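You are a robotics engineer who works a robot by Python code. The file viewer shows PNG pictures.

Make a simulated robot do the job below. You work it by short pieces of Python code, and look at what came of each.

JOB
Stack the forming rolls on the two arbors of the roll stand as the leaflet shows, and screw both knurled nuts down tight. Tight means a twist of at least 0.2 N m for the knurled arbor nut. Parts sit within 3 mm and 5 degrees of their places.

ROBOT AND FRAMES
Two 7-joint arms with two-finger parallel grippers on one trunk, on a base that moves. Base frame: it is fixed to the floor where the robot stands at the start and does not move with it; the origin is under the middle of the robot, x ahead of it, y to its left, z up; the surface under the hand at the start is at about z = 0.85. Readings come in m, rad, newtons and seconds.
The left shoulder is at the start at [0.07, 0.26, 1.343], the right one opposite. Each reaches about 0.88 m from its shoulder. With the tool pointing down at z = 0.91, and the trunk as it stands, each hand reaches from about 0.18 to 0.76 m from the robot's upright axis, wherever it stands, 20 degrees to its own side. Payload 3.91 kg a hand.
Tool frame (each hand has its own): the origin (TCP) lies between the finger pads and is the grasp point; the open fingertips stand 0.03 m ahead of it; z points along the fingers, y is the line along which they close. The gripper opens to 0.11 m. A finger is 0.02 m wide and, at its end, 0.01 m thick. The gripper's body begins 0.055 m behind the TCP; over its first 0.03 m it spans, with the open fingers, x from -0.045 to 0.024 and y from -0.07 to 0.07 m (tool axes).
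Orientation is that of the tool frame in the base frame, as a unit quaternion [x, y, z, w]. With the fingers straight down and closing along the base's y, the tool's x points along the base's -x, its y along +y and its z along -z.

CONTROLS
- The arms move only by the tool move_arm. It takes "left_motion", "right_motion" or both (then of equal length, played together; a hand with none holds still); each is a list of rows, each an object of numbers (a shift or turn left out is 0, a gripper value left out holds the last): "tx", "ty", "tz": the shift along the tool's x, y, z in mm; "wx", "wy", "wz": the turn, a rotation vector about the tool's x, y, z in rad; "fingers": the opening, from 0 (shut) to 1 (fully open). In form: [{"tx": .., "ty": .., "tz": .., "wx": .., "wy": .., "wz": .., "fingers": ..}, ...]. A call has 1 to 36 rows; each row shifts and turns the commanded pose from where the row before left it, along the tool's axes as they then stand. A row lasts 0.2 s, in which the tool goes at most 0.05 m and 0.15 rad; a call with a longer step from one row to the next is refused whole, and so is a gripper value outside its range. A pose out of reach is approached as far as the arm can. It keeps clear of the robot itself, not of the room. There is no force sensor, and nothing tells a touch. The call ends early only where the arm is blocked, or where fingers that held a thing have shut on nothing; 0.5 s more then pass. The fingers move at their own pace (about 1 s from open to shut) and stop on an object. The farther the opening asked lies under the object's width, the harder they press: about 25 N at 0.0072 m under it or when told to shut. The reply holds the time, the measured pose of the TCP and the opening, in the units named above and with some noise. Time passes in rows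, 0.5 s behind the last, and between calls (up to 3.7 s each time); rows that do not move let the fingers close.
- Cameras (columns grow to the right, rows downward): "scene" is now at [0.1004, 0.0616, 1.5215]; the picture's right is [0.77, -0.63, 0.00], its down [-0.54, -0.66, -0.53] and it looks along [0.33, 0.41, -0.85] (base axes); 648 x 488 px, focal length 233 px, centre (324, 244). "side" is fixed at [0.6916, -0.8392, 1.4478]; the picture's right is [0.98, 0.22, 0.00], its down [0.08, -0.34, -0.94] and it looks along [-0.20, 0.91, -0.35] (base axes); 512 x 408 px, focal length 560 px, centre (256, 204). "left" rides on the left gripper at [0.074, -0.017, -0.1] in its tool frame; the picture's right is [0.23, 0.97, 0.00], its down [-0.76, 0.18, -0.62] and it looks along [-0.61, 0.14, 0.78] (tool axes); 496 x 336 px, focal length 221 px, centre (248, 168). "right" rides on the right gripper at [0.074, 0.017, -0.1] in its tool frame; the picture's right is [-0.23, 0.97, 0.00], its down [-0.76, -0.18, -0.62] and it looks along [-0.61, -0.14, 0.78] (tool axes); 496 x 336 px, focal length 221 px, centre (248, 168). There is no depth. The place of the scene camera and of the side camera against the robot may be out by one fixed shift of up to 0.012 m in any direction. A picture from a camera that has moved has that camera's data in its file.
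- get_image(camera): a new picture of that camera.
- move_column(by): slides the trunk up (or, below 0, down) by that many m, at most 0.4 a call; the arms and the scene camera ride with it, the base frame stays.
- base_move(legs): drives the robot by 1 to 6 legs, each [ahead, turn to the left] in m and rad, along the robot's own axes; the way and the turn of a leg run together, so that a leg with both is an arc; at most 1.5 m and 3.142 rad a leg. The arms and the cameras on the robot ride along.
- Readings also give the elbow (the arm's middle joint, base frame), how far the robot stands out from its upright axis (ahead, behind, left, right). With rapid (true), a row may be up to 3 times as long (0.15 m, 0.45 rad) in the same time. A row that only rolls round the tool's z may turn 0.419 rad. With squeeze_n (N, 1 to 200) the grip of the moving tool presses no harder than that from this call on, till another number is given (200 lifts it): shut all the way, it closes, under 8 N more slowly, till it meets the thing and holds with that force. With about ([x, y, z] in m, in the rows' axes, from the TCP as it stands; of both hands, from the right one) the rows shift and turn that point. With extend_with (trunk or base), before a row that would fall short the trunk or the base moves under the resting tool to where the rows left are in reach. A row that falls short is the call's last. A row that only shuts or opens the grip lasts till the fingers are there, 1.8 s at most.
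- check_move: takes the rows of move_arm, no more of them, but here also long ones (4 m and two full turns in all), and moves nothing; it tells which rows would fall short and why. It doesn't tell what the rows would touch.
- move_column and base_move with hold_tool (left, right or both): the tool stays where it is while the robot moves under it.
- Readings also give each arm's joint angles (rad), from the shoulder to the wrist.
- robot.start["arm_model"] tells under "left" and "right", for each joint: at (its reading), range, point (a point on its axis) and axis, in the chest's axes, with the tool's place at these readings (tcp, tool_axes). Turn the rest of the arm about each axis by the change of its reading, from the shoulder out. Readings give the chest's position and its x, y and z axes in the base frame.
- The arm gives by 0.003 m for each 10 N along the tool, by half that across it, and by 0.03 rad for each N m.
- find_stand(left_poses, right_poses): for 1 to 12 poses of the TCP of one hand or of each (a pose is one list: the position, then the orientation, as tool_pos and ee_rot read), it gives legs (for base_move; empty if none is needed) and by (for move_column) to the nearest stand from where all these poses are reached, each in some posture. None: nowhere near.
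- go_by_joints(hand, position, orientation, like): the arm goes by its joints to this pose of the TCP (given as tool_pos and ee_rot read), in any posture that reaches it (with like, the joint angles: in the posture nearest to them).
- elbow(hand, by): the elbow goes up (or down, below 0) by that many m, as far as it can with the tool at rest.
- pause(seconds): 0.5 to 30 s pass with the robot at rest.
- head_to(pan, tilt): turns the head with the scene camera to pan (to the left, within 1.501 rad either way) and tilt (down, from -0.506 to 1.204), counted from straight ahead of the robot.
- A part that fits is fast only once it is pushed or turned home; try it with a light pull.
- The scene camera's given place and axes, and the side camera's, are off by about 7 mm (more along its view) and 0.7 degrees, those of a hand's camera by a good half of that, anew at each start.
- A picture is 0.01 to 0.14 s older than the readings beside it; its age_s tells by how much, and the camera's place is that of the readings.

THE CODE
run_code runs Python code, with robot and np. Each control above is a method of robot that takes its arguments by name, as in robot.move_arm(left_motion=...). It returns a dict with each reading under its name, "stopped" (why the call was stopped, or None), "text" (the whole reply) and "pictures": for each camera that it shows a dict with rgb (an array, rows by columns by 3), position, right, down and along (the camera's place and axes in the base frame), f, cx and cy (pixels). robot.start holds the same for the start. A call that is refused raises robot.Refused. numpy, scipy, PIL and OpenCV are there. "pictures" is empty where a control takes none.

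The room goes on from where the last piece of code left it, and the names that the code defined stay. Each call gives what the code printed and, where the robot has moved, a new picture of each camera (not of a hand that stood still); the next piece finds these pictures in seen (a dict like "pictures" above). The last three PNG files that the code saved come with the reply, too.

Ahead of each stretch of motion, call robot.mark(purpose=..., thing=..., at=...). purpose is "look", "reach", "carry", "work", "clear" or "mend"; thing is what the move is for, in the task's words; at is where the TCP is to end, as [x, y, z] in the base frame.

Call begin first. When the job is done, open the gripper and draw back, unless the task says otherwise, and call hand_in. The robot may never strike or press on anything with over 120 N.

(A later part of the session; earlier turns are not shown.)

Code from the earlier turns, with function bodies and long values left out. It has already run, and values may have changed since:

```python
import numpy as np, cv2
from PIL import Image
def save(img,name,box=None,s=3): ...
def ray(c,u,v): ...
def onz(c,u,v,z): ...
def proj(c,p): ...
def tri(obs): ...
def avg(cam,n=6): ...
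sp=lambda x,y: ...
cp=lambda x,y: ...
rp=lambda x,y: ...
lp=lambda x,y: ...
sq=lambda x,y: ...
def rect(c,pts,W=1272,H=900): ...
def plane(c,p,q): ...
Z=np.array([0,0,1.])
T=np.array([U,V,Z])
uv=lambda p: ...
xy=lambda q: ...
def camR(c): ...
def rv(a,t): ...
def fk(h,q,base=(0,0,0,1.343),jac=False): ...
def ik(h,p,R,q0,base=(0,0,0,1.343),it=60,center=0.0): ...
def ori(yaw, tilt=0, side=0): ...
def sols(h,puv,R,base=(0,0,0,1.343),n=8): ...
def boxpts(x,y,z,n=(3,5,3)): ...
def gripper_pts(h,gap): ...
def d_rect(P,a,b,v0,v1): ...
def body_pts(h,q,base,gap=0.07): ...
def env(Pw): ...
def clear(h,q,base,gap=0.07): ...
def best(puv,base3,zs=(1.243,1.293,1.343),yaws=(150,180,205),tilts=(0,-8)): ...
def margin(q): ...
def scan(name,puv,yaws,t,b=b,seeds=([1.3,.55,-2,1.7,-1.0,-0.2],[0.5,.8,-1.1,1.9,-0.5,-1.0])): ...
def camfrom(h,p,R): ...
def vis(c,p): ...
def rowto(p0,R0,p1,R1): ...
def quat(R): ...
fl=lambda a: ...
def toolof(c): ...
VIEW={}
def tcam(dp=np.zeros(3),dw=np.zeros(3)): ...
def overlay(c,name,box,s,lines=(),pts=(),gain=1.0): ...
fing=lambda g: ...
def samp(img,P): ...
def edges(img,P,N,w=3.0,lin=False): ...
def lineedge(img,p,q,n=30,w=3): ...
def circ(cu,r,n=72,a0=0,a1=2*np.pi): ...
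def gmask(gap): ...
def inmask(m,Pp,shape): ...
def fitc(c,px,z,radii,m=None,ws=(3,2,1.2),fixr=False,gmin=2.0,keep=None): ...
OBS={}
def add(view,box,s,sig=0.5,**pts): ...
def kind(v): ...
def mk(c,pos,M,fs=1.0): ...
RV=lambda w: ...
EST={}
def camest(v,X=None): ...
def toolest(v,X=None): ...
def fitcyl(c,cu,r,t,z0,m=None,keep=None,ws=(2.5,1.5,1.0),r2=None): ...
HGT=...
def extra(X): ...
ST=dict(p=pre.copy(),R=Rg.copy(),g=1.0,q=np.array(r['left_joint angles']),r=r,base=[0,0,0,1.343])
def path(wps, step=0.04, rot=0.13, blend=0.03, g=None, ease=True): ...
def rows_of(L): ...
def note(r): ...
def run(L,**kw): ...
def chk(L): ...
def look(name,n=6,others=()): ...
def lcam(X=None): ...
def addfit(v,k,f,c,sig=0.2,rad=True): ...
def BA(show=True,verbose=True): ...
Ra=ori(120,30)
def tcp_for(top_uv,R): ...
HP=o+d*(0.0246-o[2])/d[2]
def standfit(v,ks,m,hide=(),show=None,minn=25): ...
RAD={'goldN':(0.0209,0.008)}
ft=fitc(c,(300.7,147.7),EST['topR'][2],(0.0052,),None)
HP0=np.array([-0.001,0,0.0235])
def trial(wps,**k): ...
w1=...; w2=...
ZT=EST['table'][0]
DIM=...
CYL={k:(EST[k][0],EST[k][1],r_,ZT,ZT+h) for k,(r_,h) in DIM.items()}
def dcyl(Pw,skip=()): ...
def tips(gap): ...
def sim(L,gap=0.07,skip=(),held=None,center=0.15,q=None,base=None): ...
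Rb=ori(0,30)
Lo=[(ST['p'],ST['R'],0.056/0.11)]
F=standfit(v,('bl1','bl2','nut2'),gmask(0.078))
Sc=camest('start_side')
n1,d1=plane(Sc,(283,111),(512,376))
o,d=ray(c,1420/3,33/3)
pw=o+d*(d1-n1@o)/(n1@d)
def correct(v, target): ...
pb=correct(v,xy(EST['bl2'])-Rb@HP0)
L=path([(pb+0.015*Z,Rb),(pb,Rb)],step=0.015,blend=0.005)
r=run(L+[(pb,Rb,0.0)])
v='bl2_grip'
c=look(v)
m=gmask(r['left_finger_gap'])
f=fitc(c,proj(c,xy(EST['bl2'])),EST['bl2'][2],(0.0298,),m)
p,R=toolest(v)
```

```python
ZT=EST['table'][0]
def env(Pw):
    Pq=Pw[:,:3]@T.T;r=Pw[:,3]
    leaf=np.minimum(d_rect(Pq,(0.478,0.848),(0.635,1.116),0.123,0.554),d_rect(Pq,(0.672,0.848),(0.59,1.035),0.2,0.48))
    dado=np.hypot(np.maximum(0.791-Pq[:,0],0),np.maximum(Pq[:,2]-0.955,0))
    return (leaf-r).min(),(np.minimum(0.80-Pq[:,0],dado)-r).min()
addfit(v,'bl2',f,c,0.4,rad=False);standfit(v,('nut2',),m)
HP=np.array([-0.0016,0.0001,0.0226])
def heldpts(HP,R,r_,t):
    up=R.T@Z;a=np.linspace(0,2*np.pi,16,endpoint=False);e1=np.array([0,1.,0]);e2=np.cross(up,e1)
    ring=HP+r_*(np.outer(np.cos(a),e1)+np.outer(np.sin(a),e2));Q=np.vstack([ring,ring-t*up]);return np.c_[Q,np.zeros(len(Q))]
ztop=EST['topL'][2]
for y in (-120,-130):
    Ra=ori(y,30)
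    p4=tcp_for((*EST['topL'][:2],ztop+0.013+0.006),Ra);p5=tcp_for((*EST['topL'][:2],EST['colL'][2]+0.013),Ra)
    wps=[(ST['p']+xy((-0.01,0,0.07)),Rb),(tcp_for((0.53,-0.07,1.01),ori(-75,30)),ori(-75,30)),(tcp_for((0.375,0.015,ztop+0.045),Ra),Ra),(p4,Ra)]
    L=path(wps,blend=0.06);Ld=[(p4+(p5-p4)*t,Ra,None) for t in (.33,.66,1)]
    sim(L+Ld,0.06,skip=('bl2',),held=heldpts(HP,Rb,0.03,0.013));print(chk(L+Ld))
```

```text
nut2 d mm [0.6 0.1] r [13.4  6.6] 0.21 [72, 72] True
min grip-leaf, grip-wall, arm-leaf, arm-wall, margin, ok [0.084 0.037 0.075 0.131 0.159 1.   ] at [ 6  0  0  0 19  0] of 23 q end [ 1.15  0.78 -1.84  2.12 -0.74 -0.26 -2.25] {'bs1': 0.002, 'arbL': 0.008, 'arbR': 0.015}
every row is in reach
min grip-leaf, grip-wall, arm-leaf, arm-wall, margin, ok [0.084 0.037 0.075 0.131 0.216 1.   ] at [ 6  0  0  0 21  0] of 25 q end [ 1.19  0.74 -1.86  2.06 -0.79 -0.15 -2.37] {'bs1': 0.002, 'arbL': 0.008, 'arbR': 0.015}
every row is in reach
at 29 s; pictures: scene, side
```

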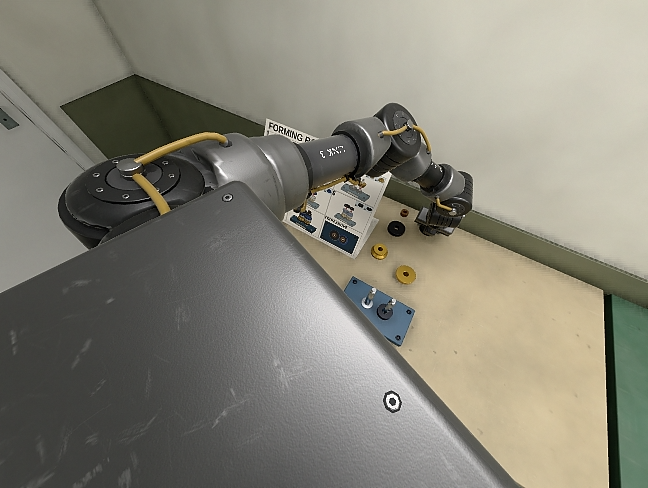

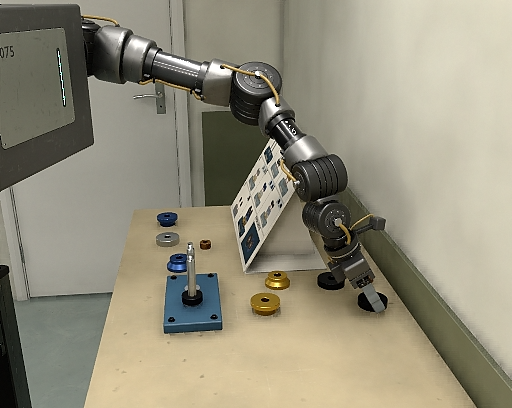

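```python
robot.mark(purpose='carry',thing='large black forming roll',at=fl(p5))
r=run(L)
def align(v,k,rr,lines=None,others=()):
    c=look(v,others=others);p,R=toolest(v);m=gmask(ST['r']['left_finger_gap']);px=proj(lcam(),HP)
    fh=fitc(c,px,(p+R@HP)[2],rr,m,ws=(3,2,1));print('held',fh['px'],'exp',px,fh['r'],fh['rms'],fh['cu'])
    ft=fitc(c,proj(c,xy(EST[k])),EST[k][2],(0.0053,),None,ws=(3.5,2,1));print(k,ft['px'],ft['r'],ft['rms'],ft['cu'],ft['n']);off=ft['cu']-fh['cu'];print('offset mm',off*1000)
    hide=[(px[0],px[1],rr[0]*1600+3)]
    F=standfit(v,[x for x in ('topL','topR','sFL','sBL','sFR','sBR','goldN','goldW') if x!=k and x not in GONE],m,hide)
    overlay(c,'a.png',(100,0,400,220),5,fh['lines']+ft['lines']+sum([f['lines'] for f in F.values()],[]),gain=1.15)
    return c,off,fh,ft
GONE={'bs1','bl2'}
v='bl2_over';c,off,fh,ft=align(v,'topL',(0.03,0.0087))
```

```text
t 33.4 stopped None uv [0.3712 0.0353 1.0174] err mm [1.4 0.1 1.6] rot err [-0.     0.002  0.   ] gap 0.0592 q [ 1.67  0.71 -2.17  2.3  -0.63 -0.04 -2.09] elbow [0.511 0.338 1.357] chest 1.3427
  >> left joints allow a turn about the tool's z of [0.873, -5.061]
bl2_over cam-cmd [2.6 1.6 2. ] [0.0021 0.0008 0.    ]
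held [250.6577 141.1389] exp [250.641 140.729] [0.0301 0.0089] 0.09950472384534434 [0.3655 0.0286 0.9972]
topL [247.6453 136.9761] [0.0055] 0.06673072162604414 [0.364  0.027  0.9764] [72]
offset mm [ -1.501   -1.6088 -20.8103]
   topR d mm [ 0.7 -0.5] r [5.4] 0.11 [72] True
   sBL d mm [ 0.2 -0.5] r [6.5] 0.11 [56] True
   sFR d mm [ 1.1 -0.2] r [6.9] 0.15 [72] True
   sBR d mm [ 1.2 -1.7] r [5.5] 0.28 [72] False
   goldW d mm [0.2 0. ] r [29.5  7.9] 0.09 [72, 72] True
at 33 s; pictures: scene, left, side, a.png
```

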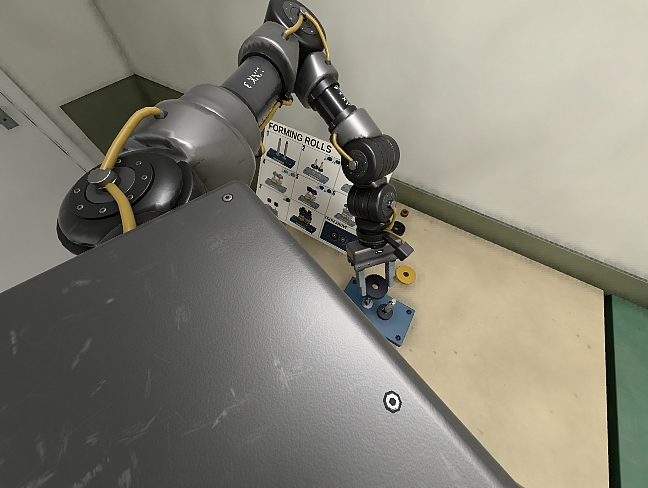

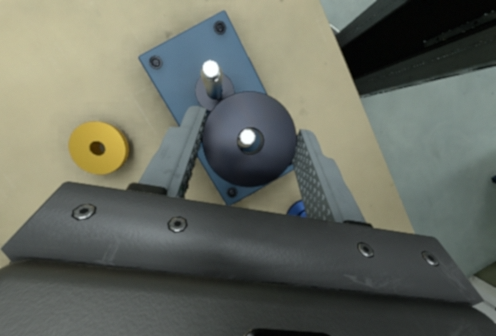

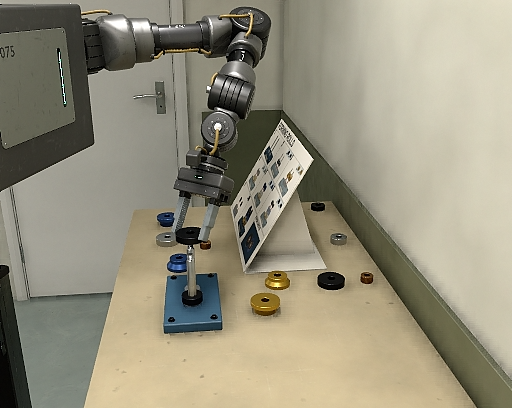

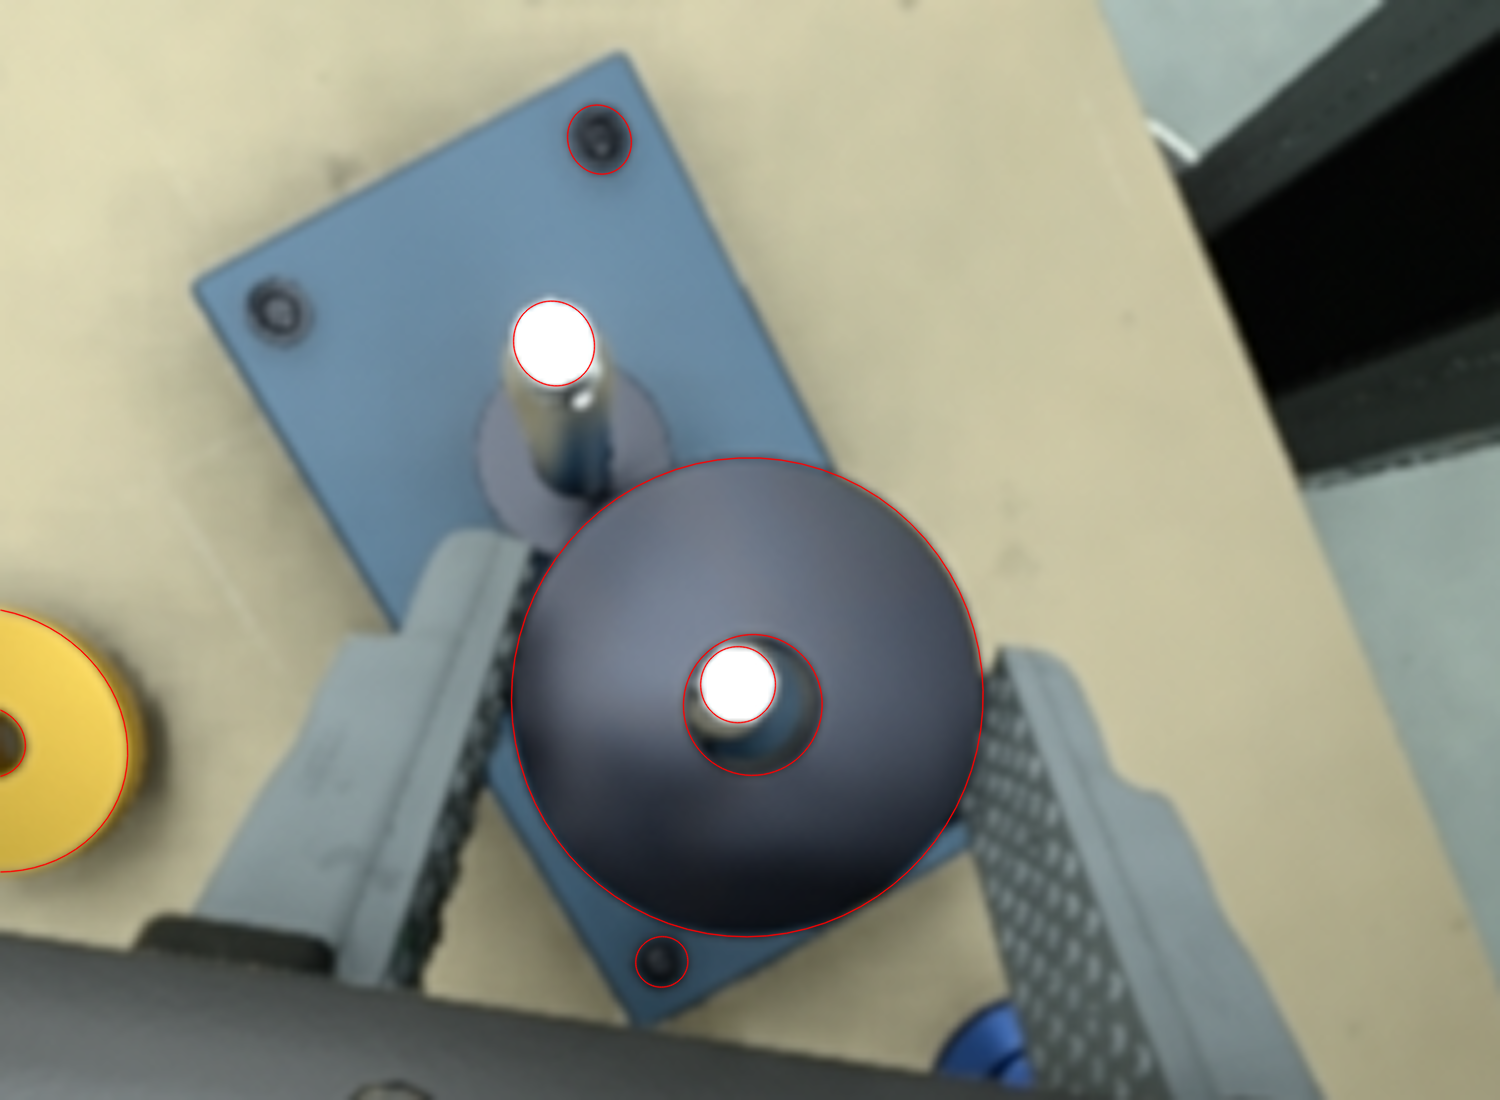

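```python
addfit(v,'topL',ft,c,rad=False);add(v,(100,0),5,0.7,pFR=(622,48),pBR=(189,285),pBL=(638,1031));add(v,(100,0),5,0.4,sBR=(279,312))
a=ST['p']+xy((off[0],off[1],-0.005));b_=ST['p']+xy((off[0],off[1],off[2]+0.004))
r=run([(a,Ra,None),((a+b_)/2,Ra,None),(b_,Ra,None)])
v='bl2_on';c,off,fh,ft=align(v,'topL',(0.03,0.0087))
```

```text
t 34.4 stopped None uv [0.3701 0.0334 0.9988] err mm [ 1.9 -0.1 -0.2] rot err [ 0.001  0.002 -0.003] gap 0.0592 q [ 1.62  0.7  -2.18  2.27 -0.62 -0.07 -2.12] elbow [0.515 0.333 1.344] chest 1.3427
  >> left joints allow a turn about the tool's z of [0.873, -5.061]
bl2_on cam-cmd [ 1.6  0.2 -0.5] [0.001  0.003  0.0009]
held [250.3874 140.9394] exp [250.641 140.729] [0.0301 0.0086] 0.1046828042744463 [0.3638 0.026  0.9783]
topL [250.0491 141.9741] [0.0055] 0.09624311485323331 [0.3641 0.0267 0.9764] [72]
offset mm [ 0.3248  0.6563 -1.8709]
   topR d mm [ 0.6 -1. ] r [5.4] 0.08 [72] True
   sBL d mm [ 0.6 -1.6] r [6.8] 0.09 [50] True
   sFR d mm [ 0.7 -0.8] r [7.1] 0.08 [72] True
   sBR d mm [ 0.6 -2.9] r [5.1] 0.3 [72] False
   goldW d mm [-0.2 -1. ] r [29.5  8. ] 0.1 [70, 72] True
at 34 s; pictures: scene, left, side, a.png
```

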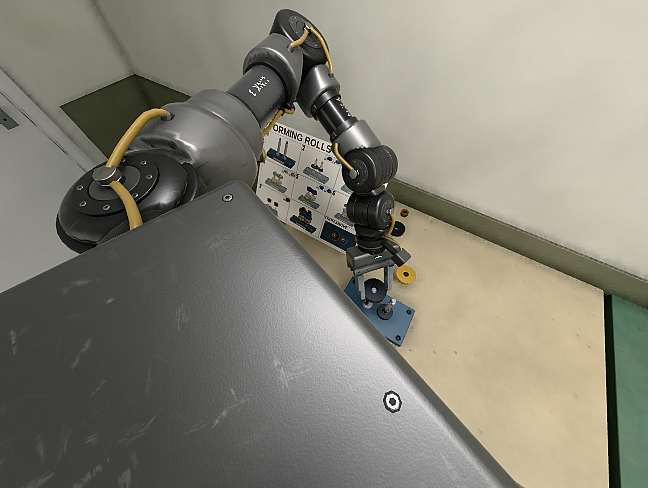

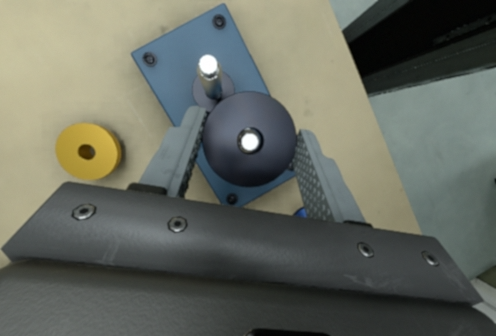

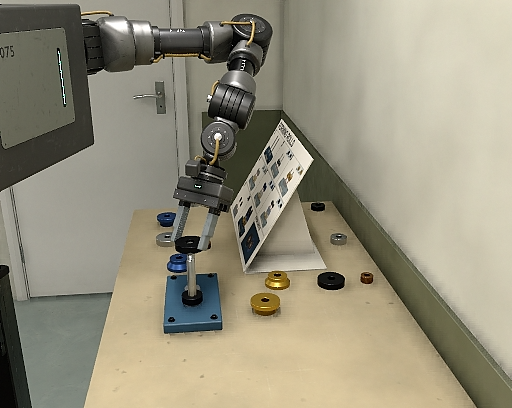

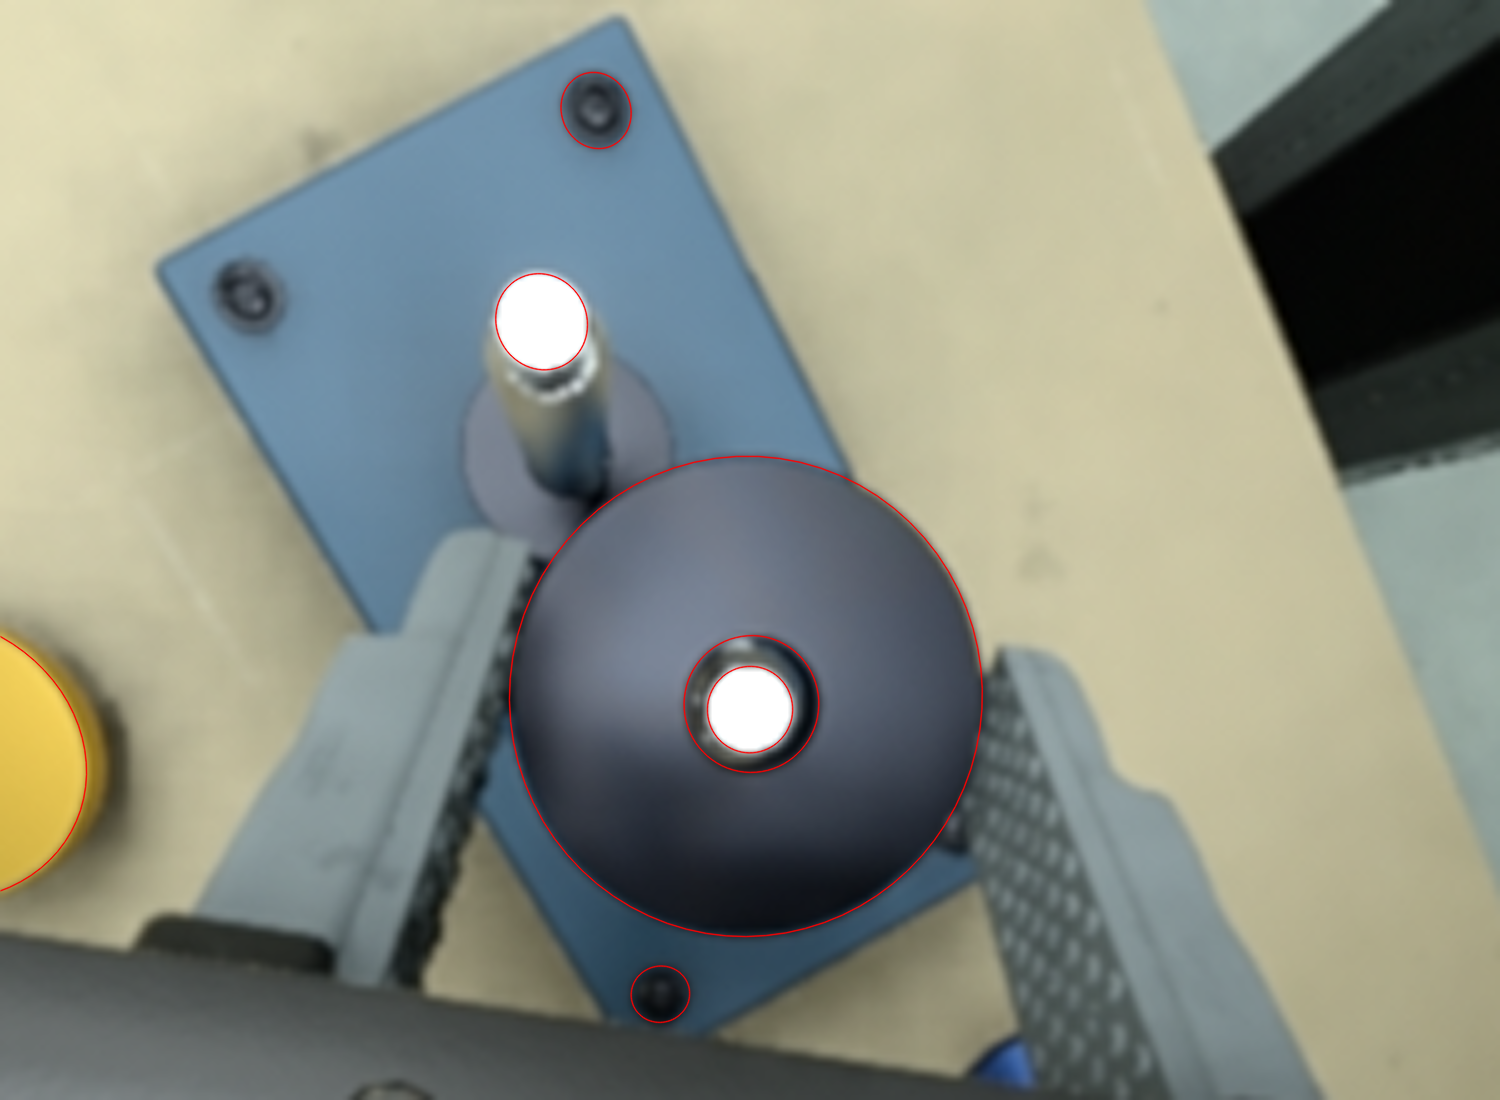

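```python
addfit(v,'topL',ft,c,rad=False);add(v,(100,0),5,0.4,sBR=(248,295));px0=fh['px']
a=ST['p']+xy((off[0]*0.9,off[1]*0.9,-0.001))
r=run([(a,Ra,None),(a-0.004*Z,Ra,None),(a-0.008*Z,Ra,None),(a-0.012*Z,Ra,None)])
v='bl2_on2';c,off,fh,ft=align(v,'topL',(0.03,))
p,R=toolest(v)
if abs(p[2]-ST['p'][2])<0.002 and np.linalg.norm(fh['px']-px0)<1.5 and abs(fh['r'][0]-0.0301)<0.0003:
    addfit(v,'topL',ft,c,rad=False);BA(['topL','topR','colL','goldN','goldW'],verbose=False);p,R=toolest(v)
    pe=ST['p']+(EST['colL'][2]+0.013-(p+R@HP)[2])*Z
    robot.mark(purpose='carry',thing='large black forming roll',at=fl(pe))
    r=run(path([(pe+0.003*Z,Ra)],step=0.012)+[(pe,Ra,None)])
    v='bl2_seat';c,off,fh,ft=align(v,'topL',(0.03,),others=('side','right'))
    overlay(VIEW[v+'_side'],'b.png',(150,240,240,340),10);overlay(VIEW[v+'_right'],'c.png',(130,0,250,100),9);
```

```text
t 35.6 stopped None uv [0.3699 0.0342 0.987 ] err mm [1.3 0.1 1. ] rot err [ 0.001  0.002 -0.003] gap 0.0592 q [ 1.57  0.71 -2.14  2.25 -0.65 -0.08 -2.15] elbow [0.515 0.338 1.322] chest 1.3422
  >> left joints allow a turn about the tool's z of [0.873, -5.061]
bl2_on2 cam-cmd [ 2.2  0.  -0.2] [ 0.0014  0.0041 -0.0017]
held [250.4263 140.8193] exp [250.641 140.729] [0.0302] 0.10402410541205263 [0.364  0.0266 0.966 ]
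topL [253.3182 141.7196] [0.0055] 0.1171735584118771 [0.3638 0.0268 0.9764] [67]
offset mm [-0.2213  0.2815 10.3671]
   topR d mm [ 0.5 -0.7] r [5.3] 0.09 [72] True
   sFR d mm [ 0.6 -0.6] r [7.1] 0.12 [72] True
   sBR d mm [ 0.3 -2.6] r [5.1] 0.24 [72] False
   goldW d mm [-0.6 -0.3] r [29.4  8. ] 0.12 [61, 72] True
cost 65.673364717526 527 208
cam_left [-4.8 -1.8  3.3 -6.6 -2.3 -2.3 -3.1] +- [0.5 0.2 0.8 1.1 1.2 1.3 3. ]
gap [ 2.  -0.2 -0.6] +- [0.5 0.4 0.2]
colL [363.7  27.3 874.8] +- [0.3 0.3 0.8]
goldN [548.6  68.8 872.1] +- [0.5 0.4 0.8]
goldW [507.9 -35.  872. ] +- [0.4 0.3 0.8]
topL [363.7  27.3 976.4] +- [0.2 0.3 0.8]
topR [363.8 -25.  976.5] +- [0.3 0.2 0.8]
table [849.3] +- [0.8]
t 37.6 stopped None uv [0.3697 0.0341 0.9091] err mm [ 1.2 -0.   1.6] rot err [-0.001  0.    -0.002] gap 0.0592 q [ 1.37  0.67 -2.16  2.08 -0.57 -0.12 -2.32] elbow [0.505 0.327 1.265] chest 1.3422
  >> left joints allow a turn about the tool's z of [0.698, -5.411]
bl2_seat cam-cmd [1.6 1.1 0.8] [ 0.0005  0.0023 -0.0011]
held [250.8825 141.0364] exp [250.5471 140.3636] [0.0302] 0.13020434916813156 [0.3635 0.0276 0.8883]
topL [297.4089 157.1999] [0.0051] 0.10067835999556031 [0.3642 0.0275 0.9764] [70]
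offset mm [ 0.6781 -0.0324 88.0869]
   sBR d mm [0.1 1. ] r [7.2] 0.11 [51] True
at 38 s; pictures: scene, left, side, a.png, b.png, c.png
```

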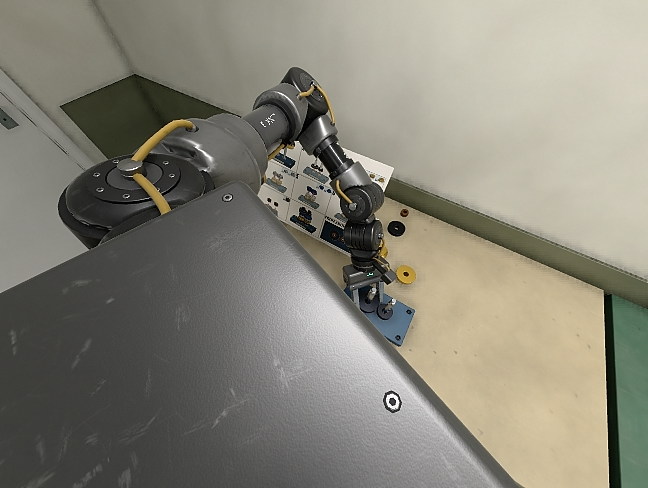

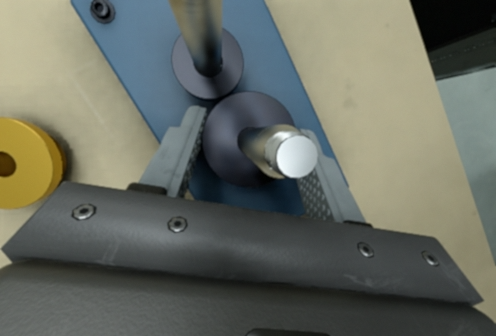

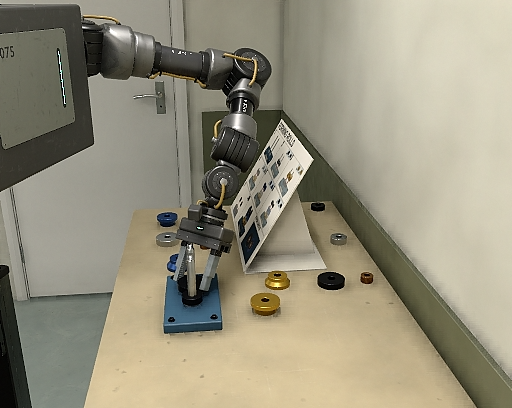

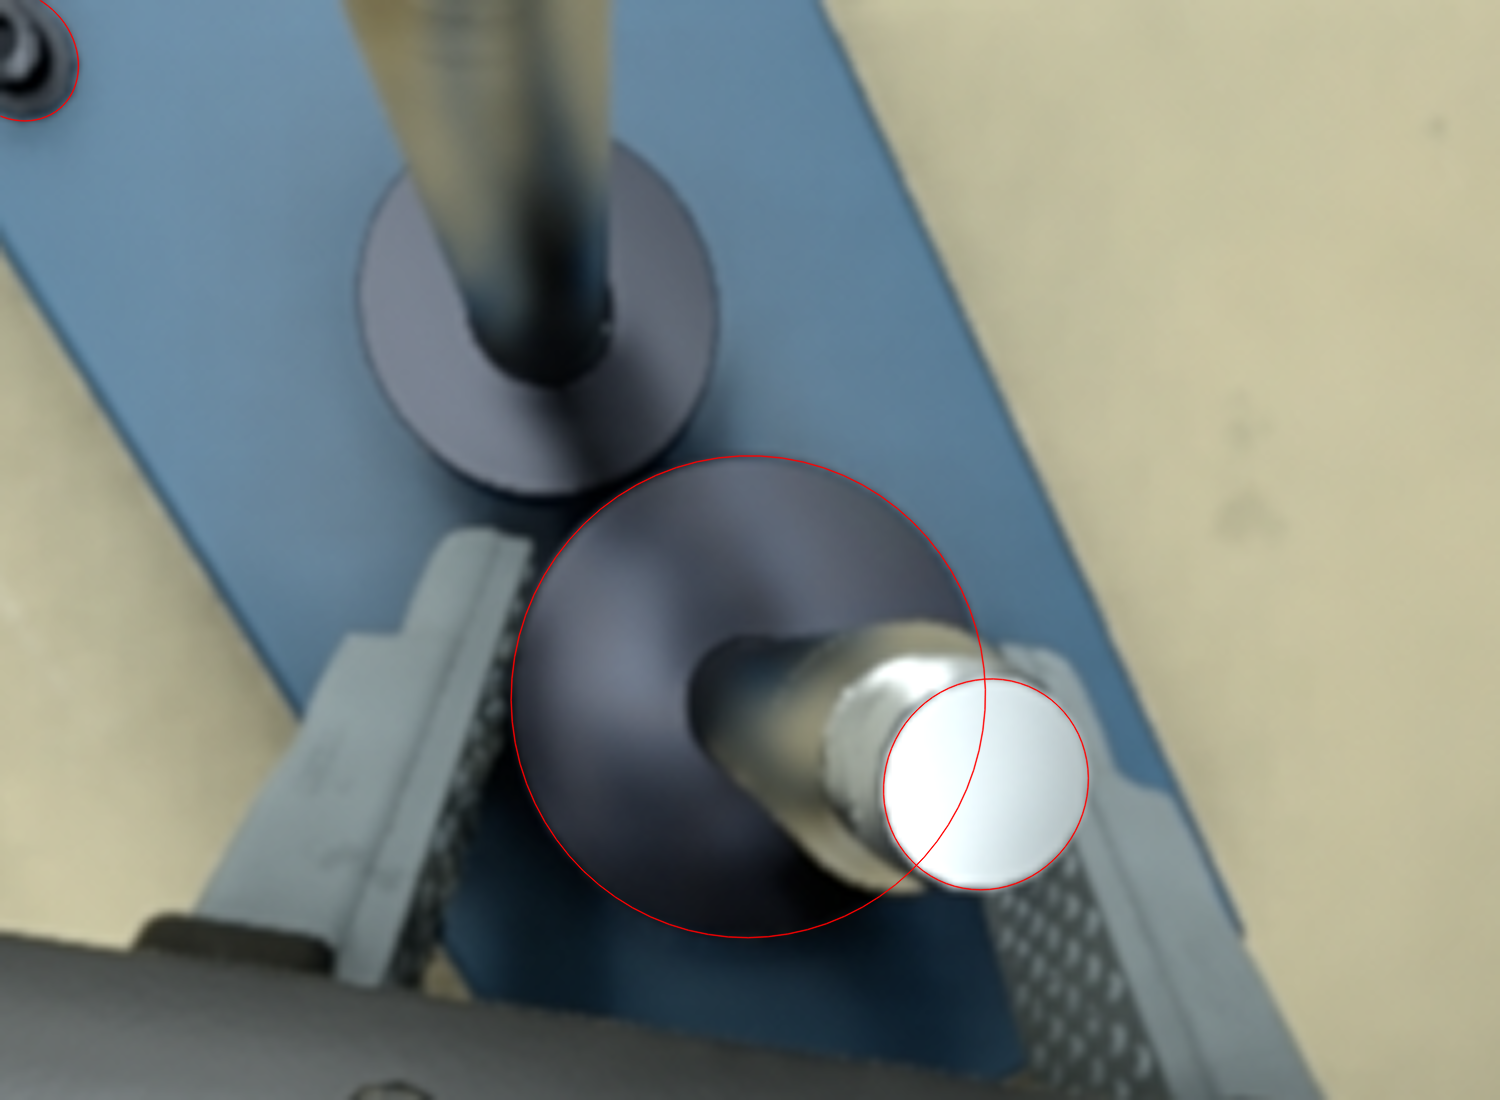

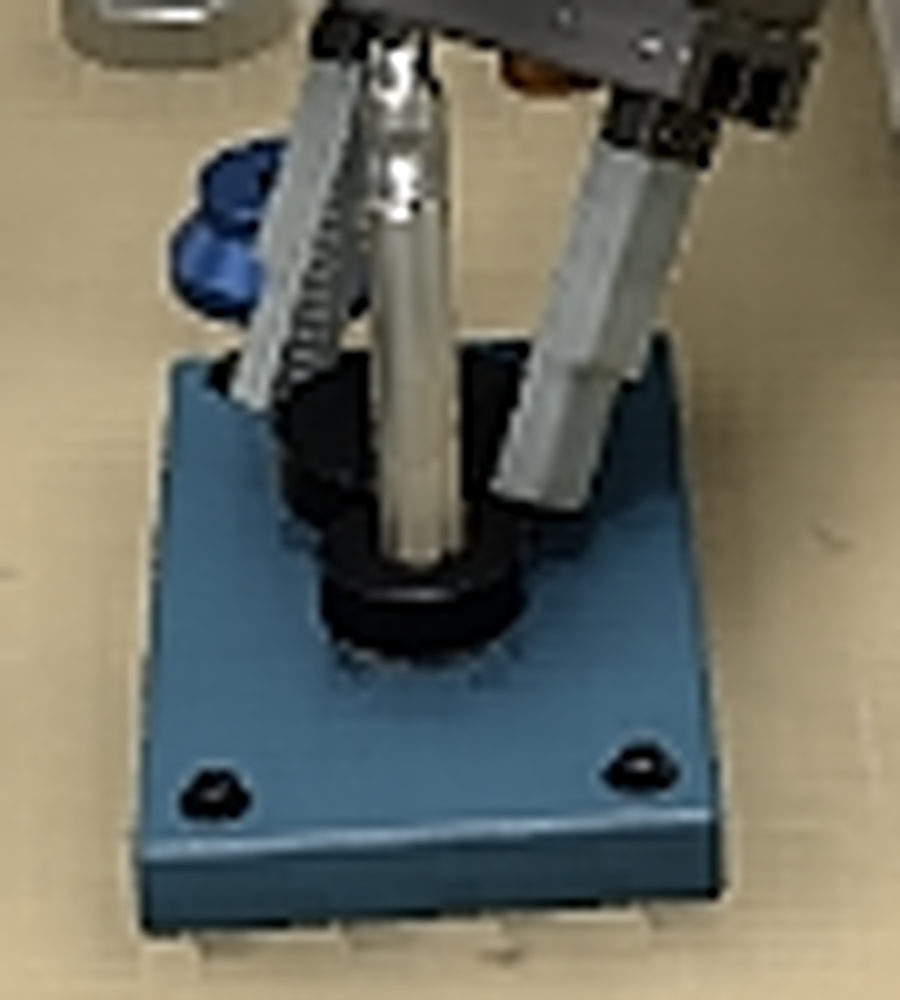

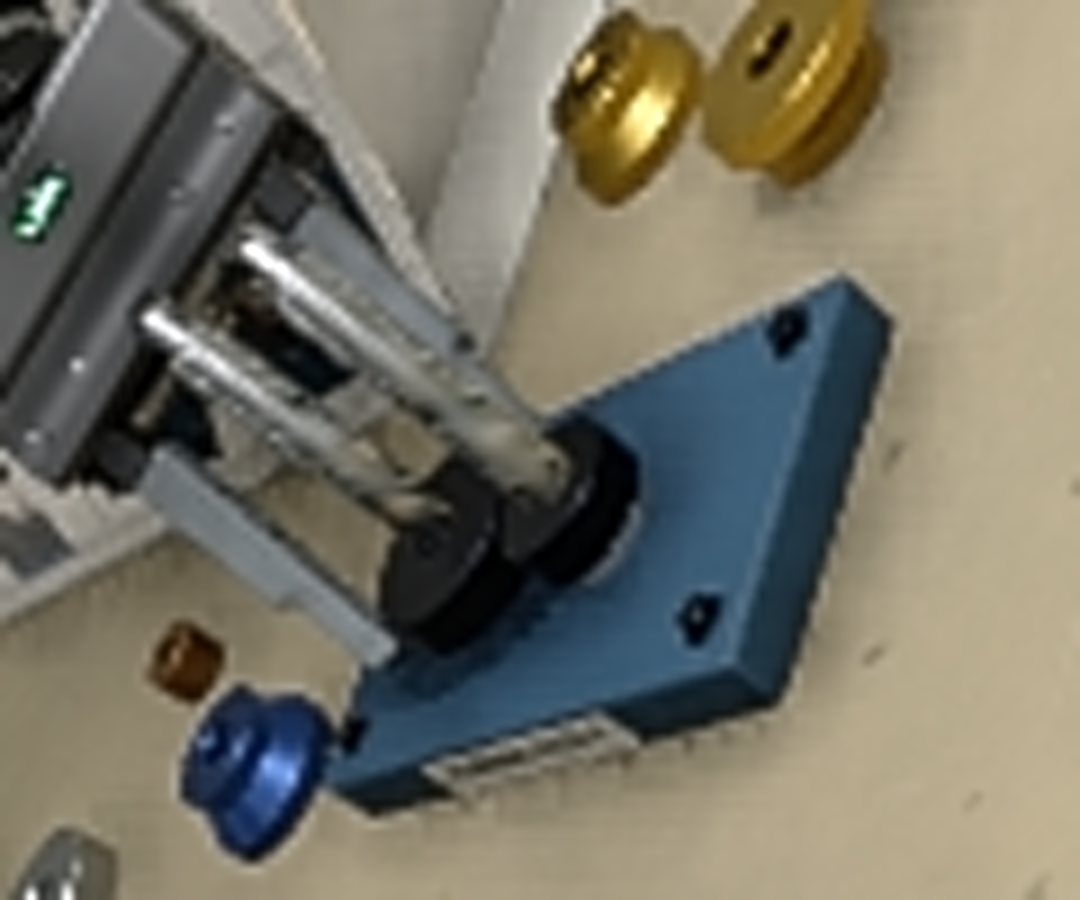

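```python
addfit(v,'topL',ft,c,0.3,rad=False);OBS[(v,'sBR')]=(OBS[(v,'sBR')][0],1.0)
f=fitc(c,proj(c,xy((*EST['topR'][:2],0.8878))),0.8878,(0.0207,),None);print('small black seated r',f['r'],f['cu'])
def prof(c,k,P_): return [proj(c,circ((*EST[k][:2],EST[k][2]-d),r_,73,0,2*np.pi*73/72)) for d,r_ in P_]
def tile(views,k,P_,h=28):
    out=[]
    for vv in views:
        cc=camest(vv);px=proj(cc,xy(EST[k]-[0,0,0.01]));sc=cc['f']/((xy(EST[k])-cc['position'])@cc['along']);hh=int(sc*0.045);s=max(1,int(225/hh))
        x0=int(np.clip(px[0]-hh,0,cc['rgb'].shape[1]-2*hh));y0=int(max(px[1]-hh,0))
        out.append(np.vstack([cv2.resize(overlay(cc,None,(x0,y0,x0+2*hh,y0+2*hh),s,l,gain=1.2),(450,450)) for l in (prof(cc,k,P_),[])]))
    return np.hstack(out)
Image.fromarray(tile(['bs1_seat','start_side','park_right'],'goldN',[(0,.021),(.009,.021),(.017,.028),(.023,.028)])).save('a.png')
Image.fromarray(tile(['bl2_seat','start_side','park_right'],'goldW',[(0,.0296),(.009,.0296),(.017,.0226),(.023,.0226)])).save('b.png')
Image.fromarray(tile(['bs1_pre','start_side','park_right'],'blueN',[(0,.0225),(.009,.0225),(.017,.0296),(.023,.0296)])).save('c.png');print(EST['blueN'])
```

```text
small black seated r [0.0207] [ 0.3632 -0.0249  0.8878]
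[0.3346 0.1775 0.8741]
at 38 s; pictures: a.png, b.png, c.png
```

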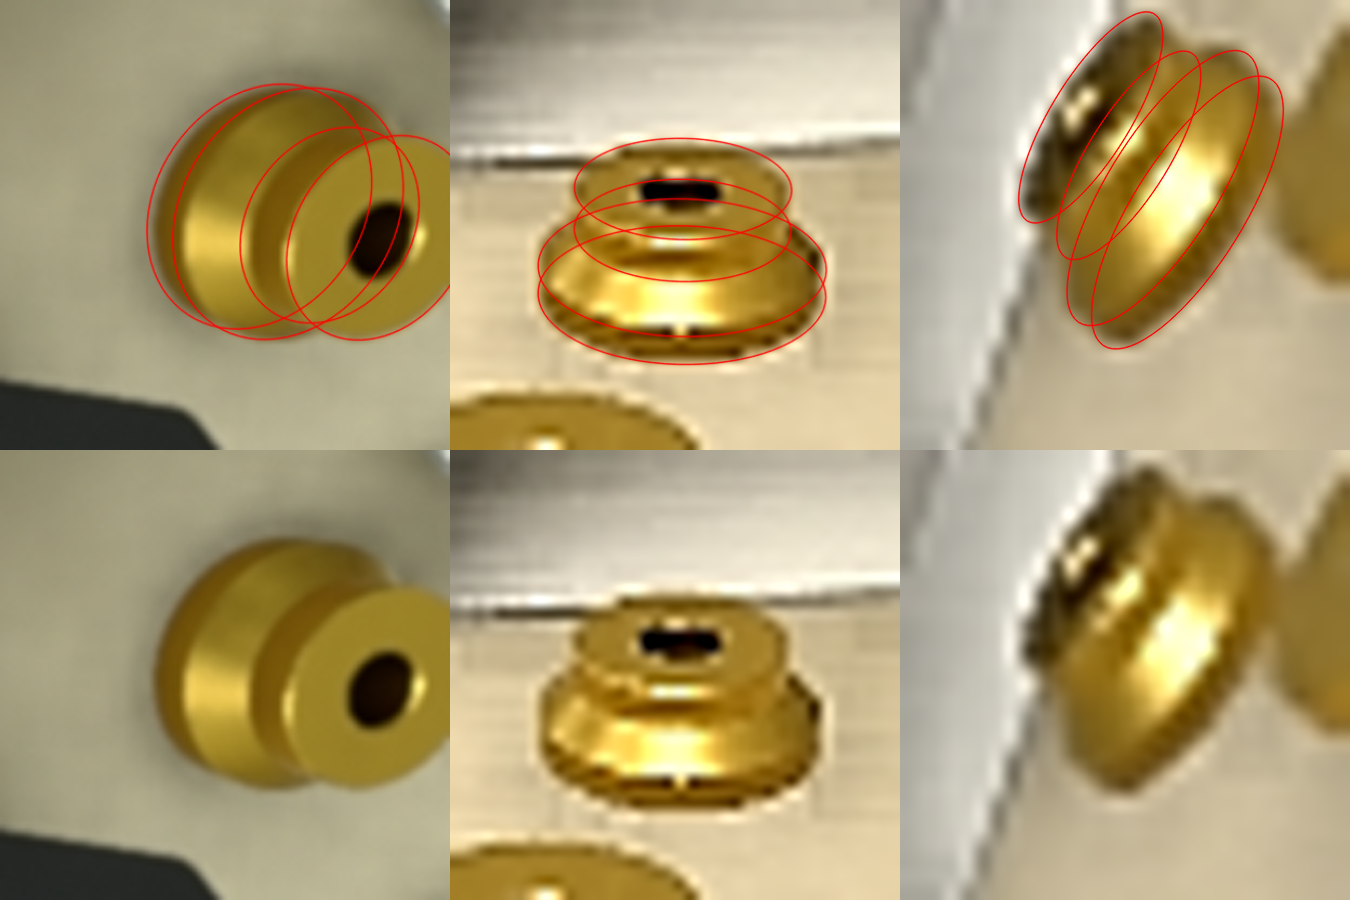

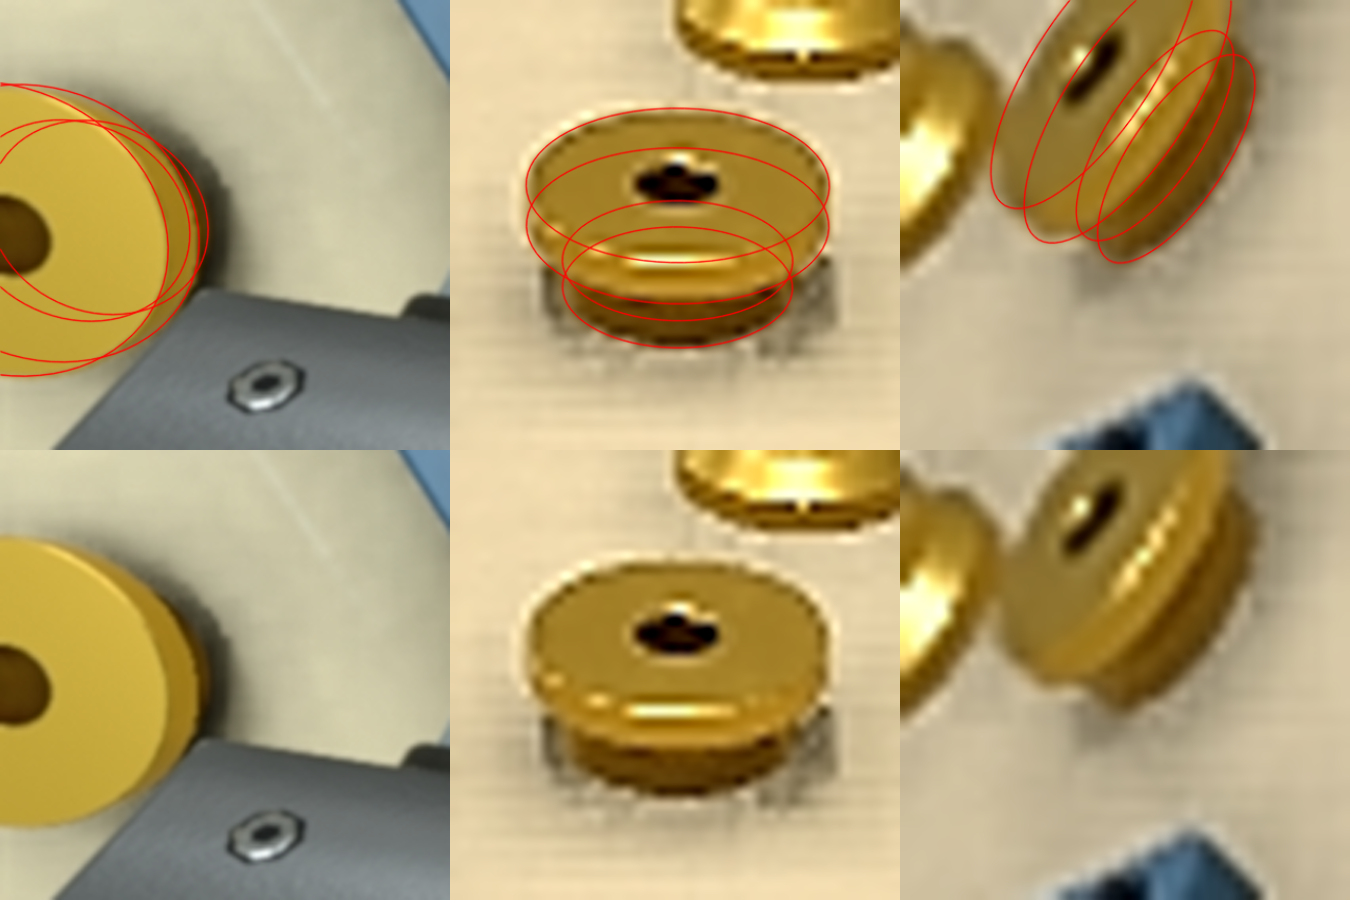

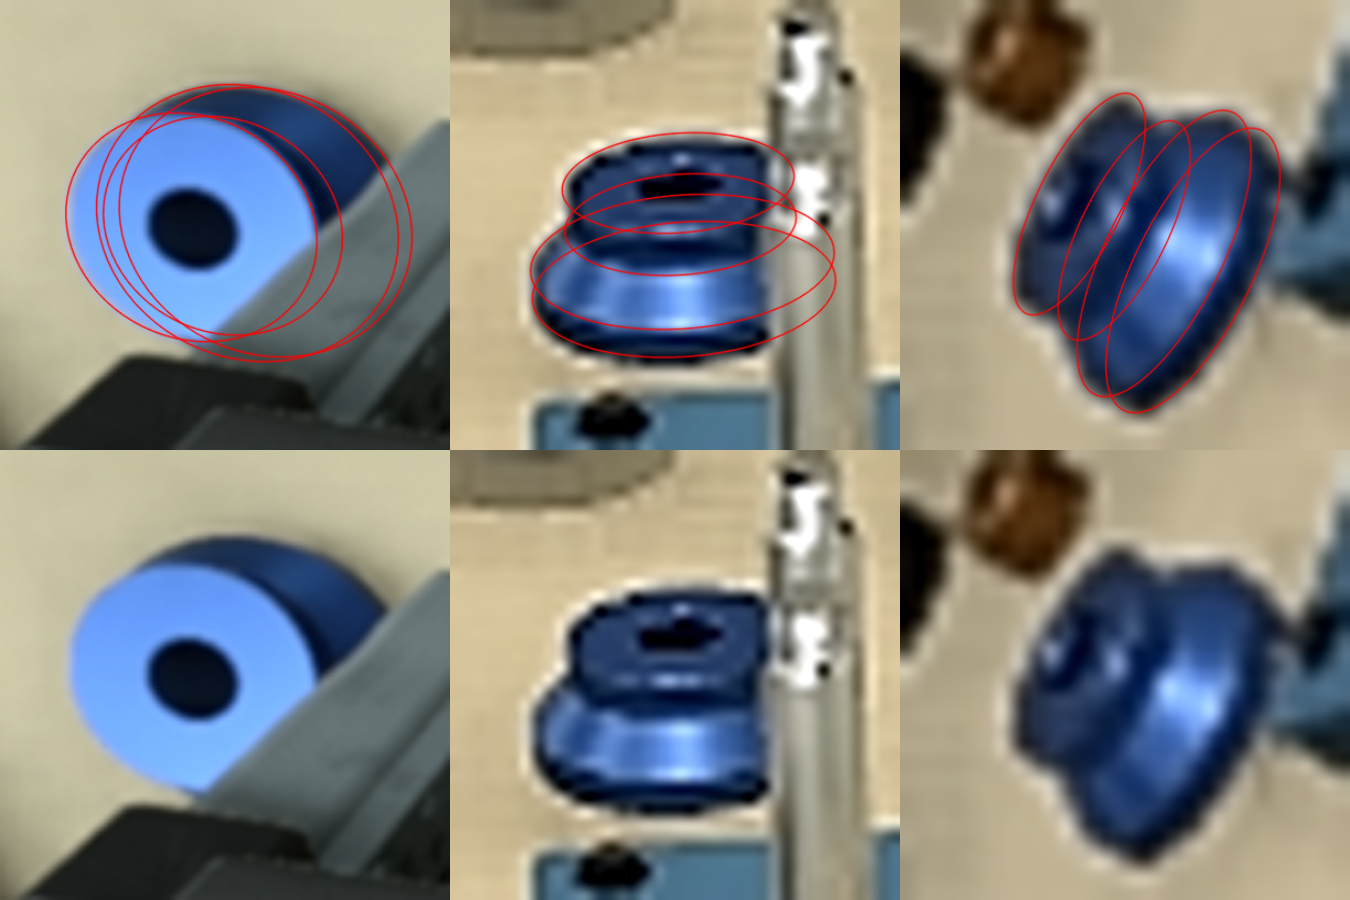

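```python
HGT['goldW']=(0.0222,0.0007);HGT['blueW']=(0.024,0.0008)
CYL['bl2']=(*EST['topL'][:2],.03,0.8748,0.8878)
def setg(L,i0,g): return [(p,R,g/0.11 if i>=i0 else gg) for i,(p,R,gg) in enumerate(L)]
Rb=ori(-95,-6);HP0=np.array([0,0,0.0243]);pb=xy(EST['goldN'])-Rb@HP0
Lo=[(ST['p'],ST['R'],0.072/0.11)]
wps=[(ST['p']+xy((0.012,0.012,0.105)),ori(-128,27)),(xy((0.43,0.04,1.04)),ori(-112,8)),(pb+xy((-0.01,-0.005,0.09)),Rb),(pb+0.025*Z,Rb)]
L=setg(path(wps,blend=0.04),6,0.062)
sim(Lo+L+[(pb,Rb,None)]);t=chk(L+[(pb,Rb,None)]);print(t)
```

```text
min grip-leaf, grip-wall, arm-leaf, arm-wall, margin, ok [0.018 0.181 0.048 0.196 0.208 1.   ] at [13 13 13 13  5  0] of 14 q end [ 1.5   0.4  -2.17  1.62 -1.05 -0.1  -1.69] {'bs1': 0.004, 'bl2': 0.005, 'goldN': 0.003, 'arbL': 0.007, 'arbR': 0.017}
every row is in reach
at 38 s; pictures: scene, side
```

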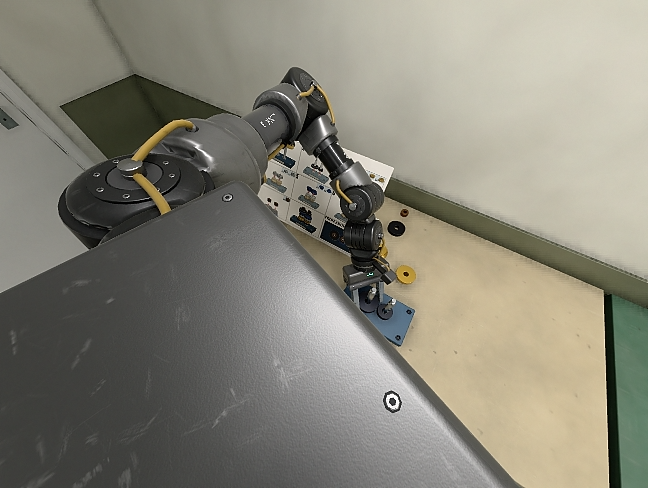

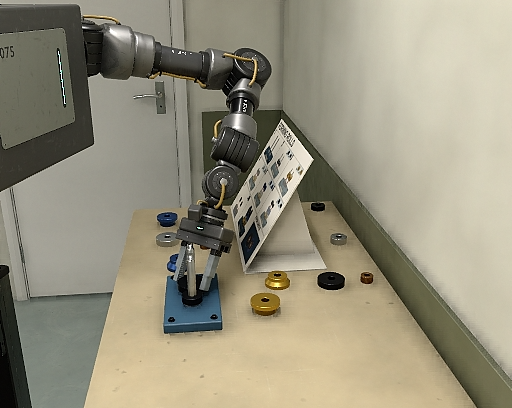

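```python
robot.mark(purpose='clear',thing='large black forming roll',at=fl(L[2][0]))
r=run(Lo+L[:3])
robot.mark(purpose='reach',thing='gold forming roll with the narrow top',at=fl(pb))
r=run(L[3:])
v='goldN_pre';c=look(v,others=('side',));print(clear('left',ST['q'],ST['base']))
RAD['goldN']=(0.0207,0.0082);RAD['goldW']=(0.0296,0.0082)
F=standfit(v,('goldN','goldW','bl1','nut2','sBL','sFL'),gmask(0.062))
overlay(c,'a.png',(0,0,496,250),3,sum([f['lines'] for f in F.values()],[]));
```

```text
t 39.2 stopped None uv [0.3801 0.0458 0.9979] err mm [-1.   1.7 -1. ] rot err [0.001 0.001 0.   ] gap 0.0719 q [ 1.61  0.73 -2.13  2.28 -0.7  -0.09 -2.09] elbow [0.513 0.345 1.337] chest 1.3421
  >> left joints allow a turn about the tool's z of [0.873, -5.061]
t 41.5 stopped None uv [0.5506 0.0664 0.9229] err mm [2.2 0.1 1.7] rot err [-0.001 -0.001  0.003] gap 0.0618 q [ 1.56  0.42 -2.17  1.67 -1.08 -0.08 -1.66] elbow [0.53  0.23  1.319] chest 1.3425
  >> left joints allow a turn about the tool's z of [1.396, -4.712]
goldN_pre cam-cmd [1.6 1.5 1.7] [-0.0009 -0.      0.0027]
[0.0186 0.1821 0.0556 0.1971]
   goldN d mm [-0.4  0.3] r [21.2  8.1] 0.21 [72, 72] True
   bl1 d mm [0.7 1. ] r [29.9] 0.1 [72] True
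   sBL d mm [0.8 0.3] r [7.] 0.12 [72] True
at 42 s; pictures: scene, left, side, a.png
```

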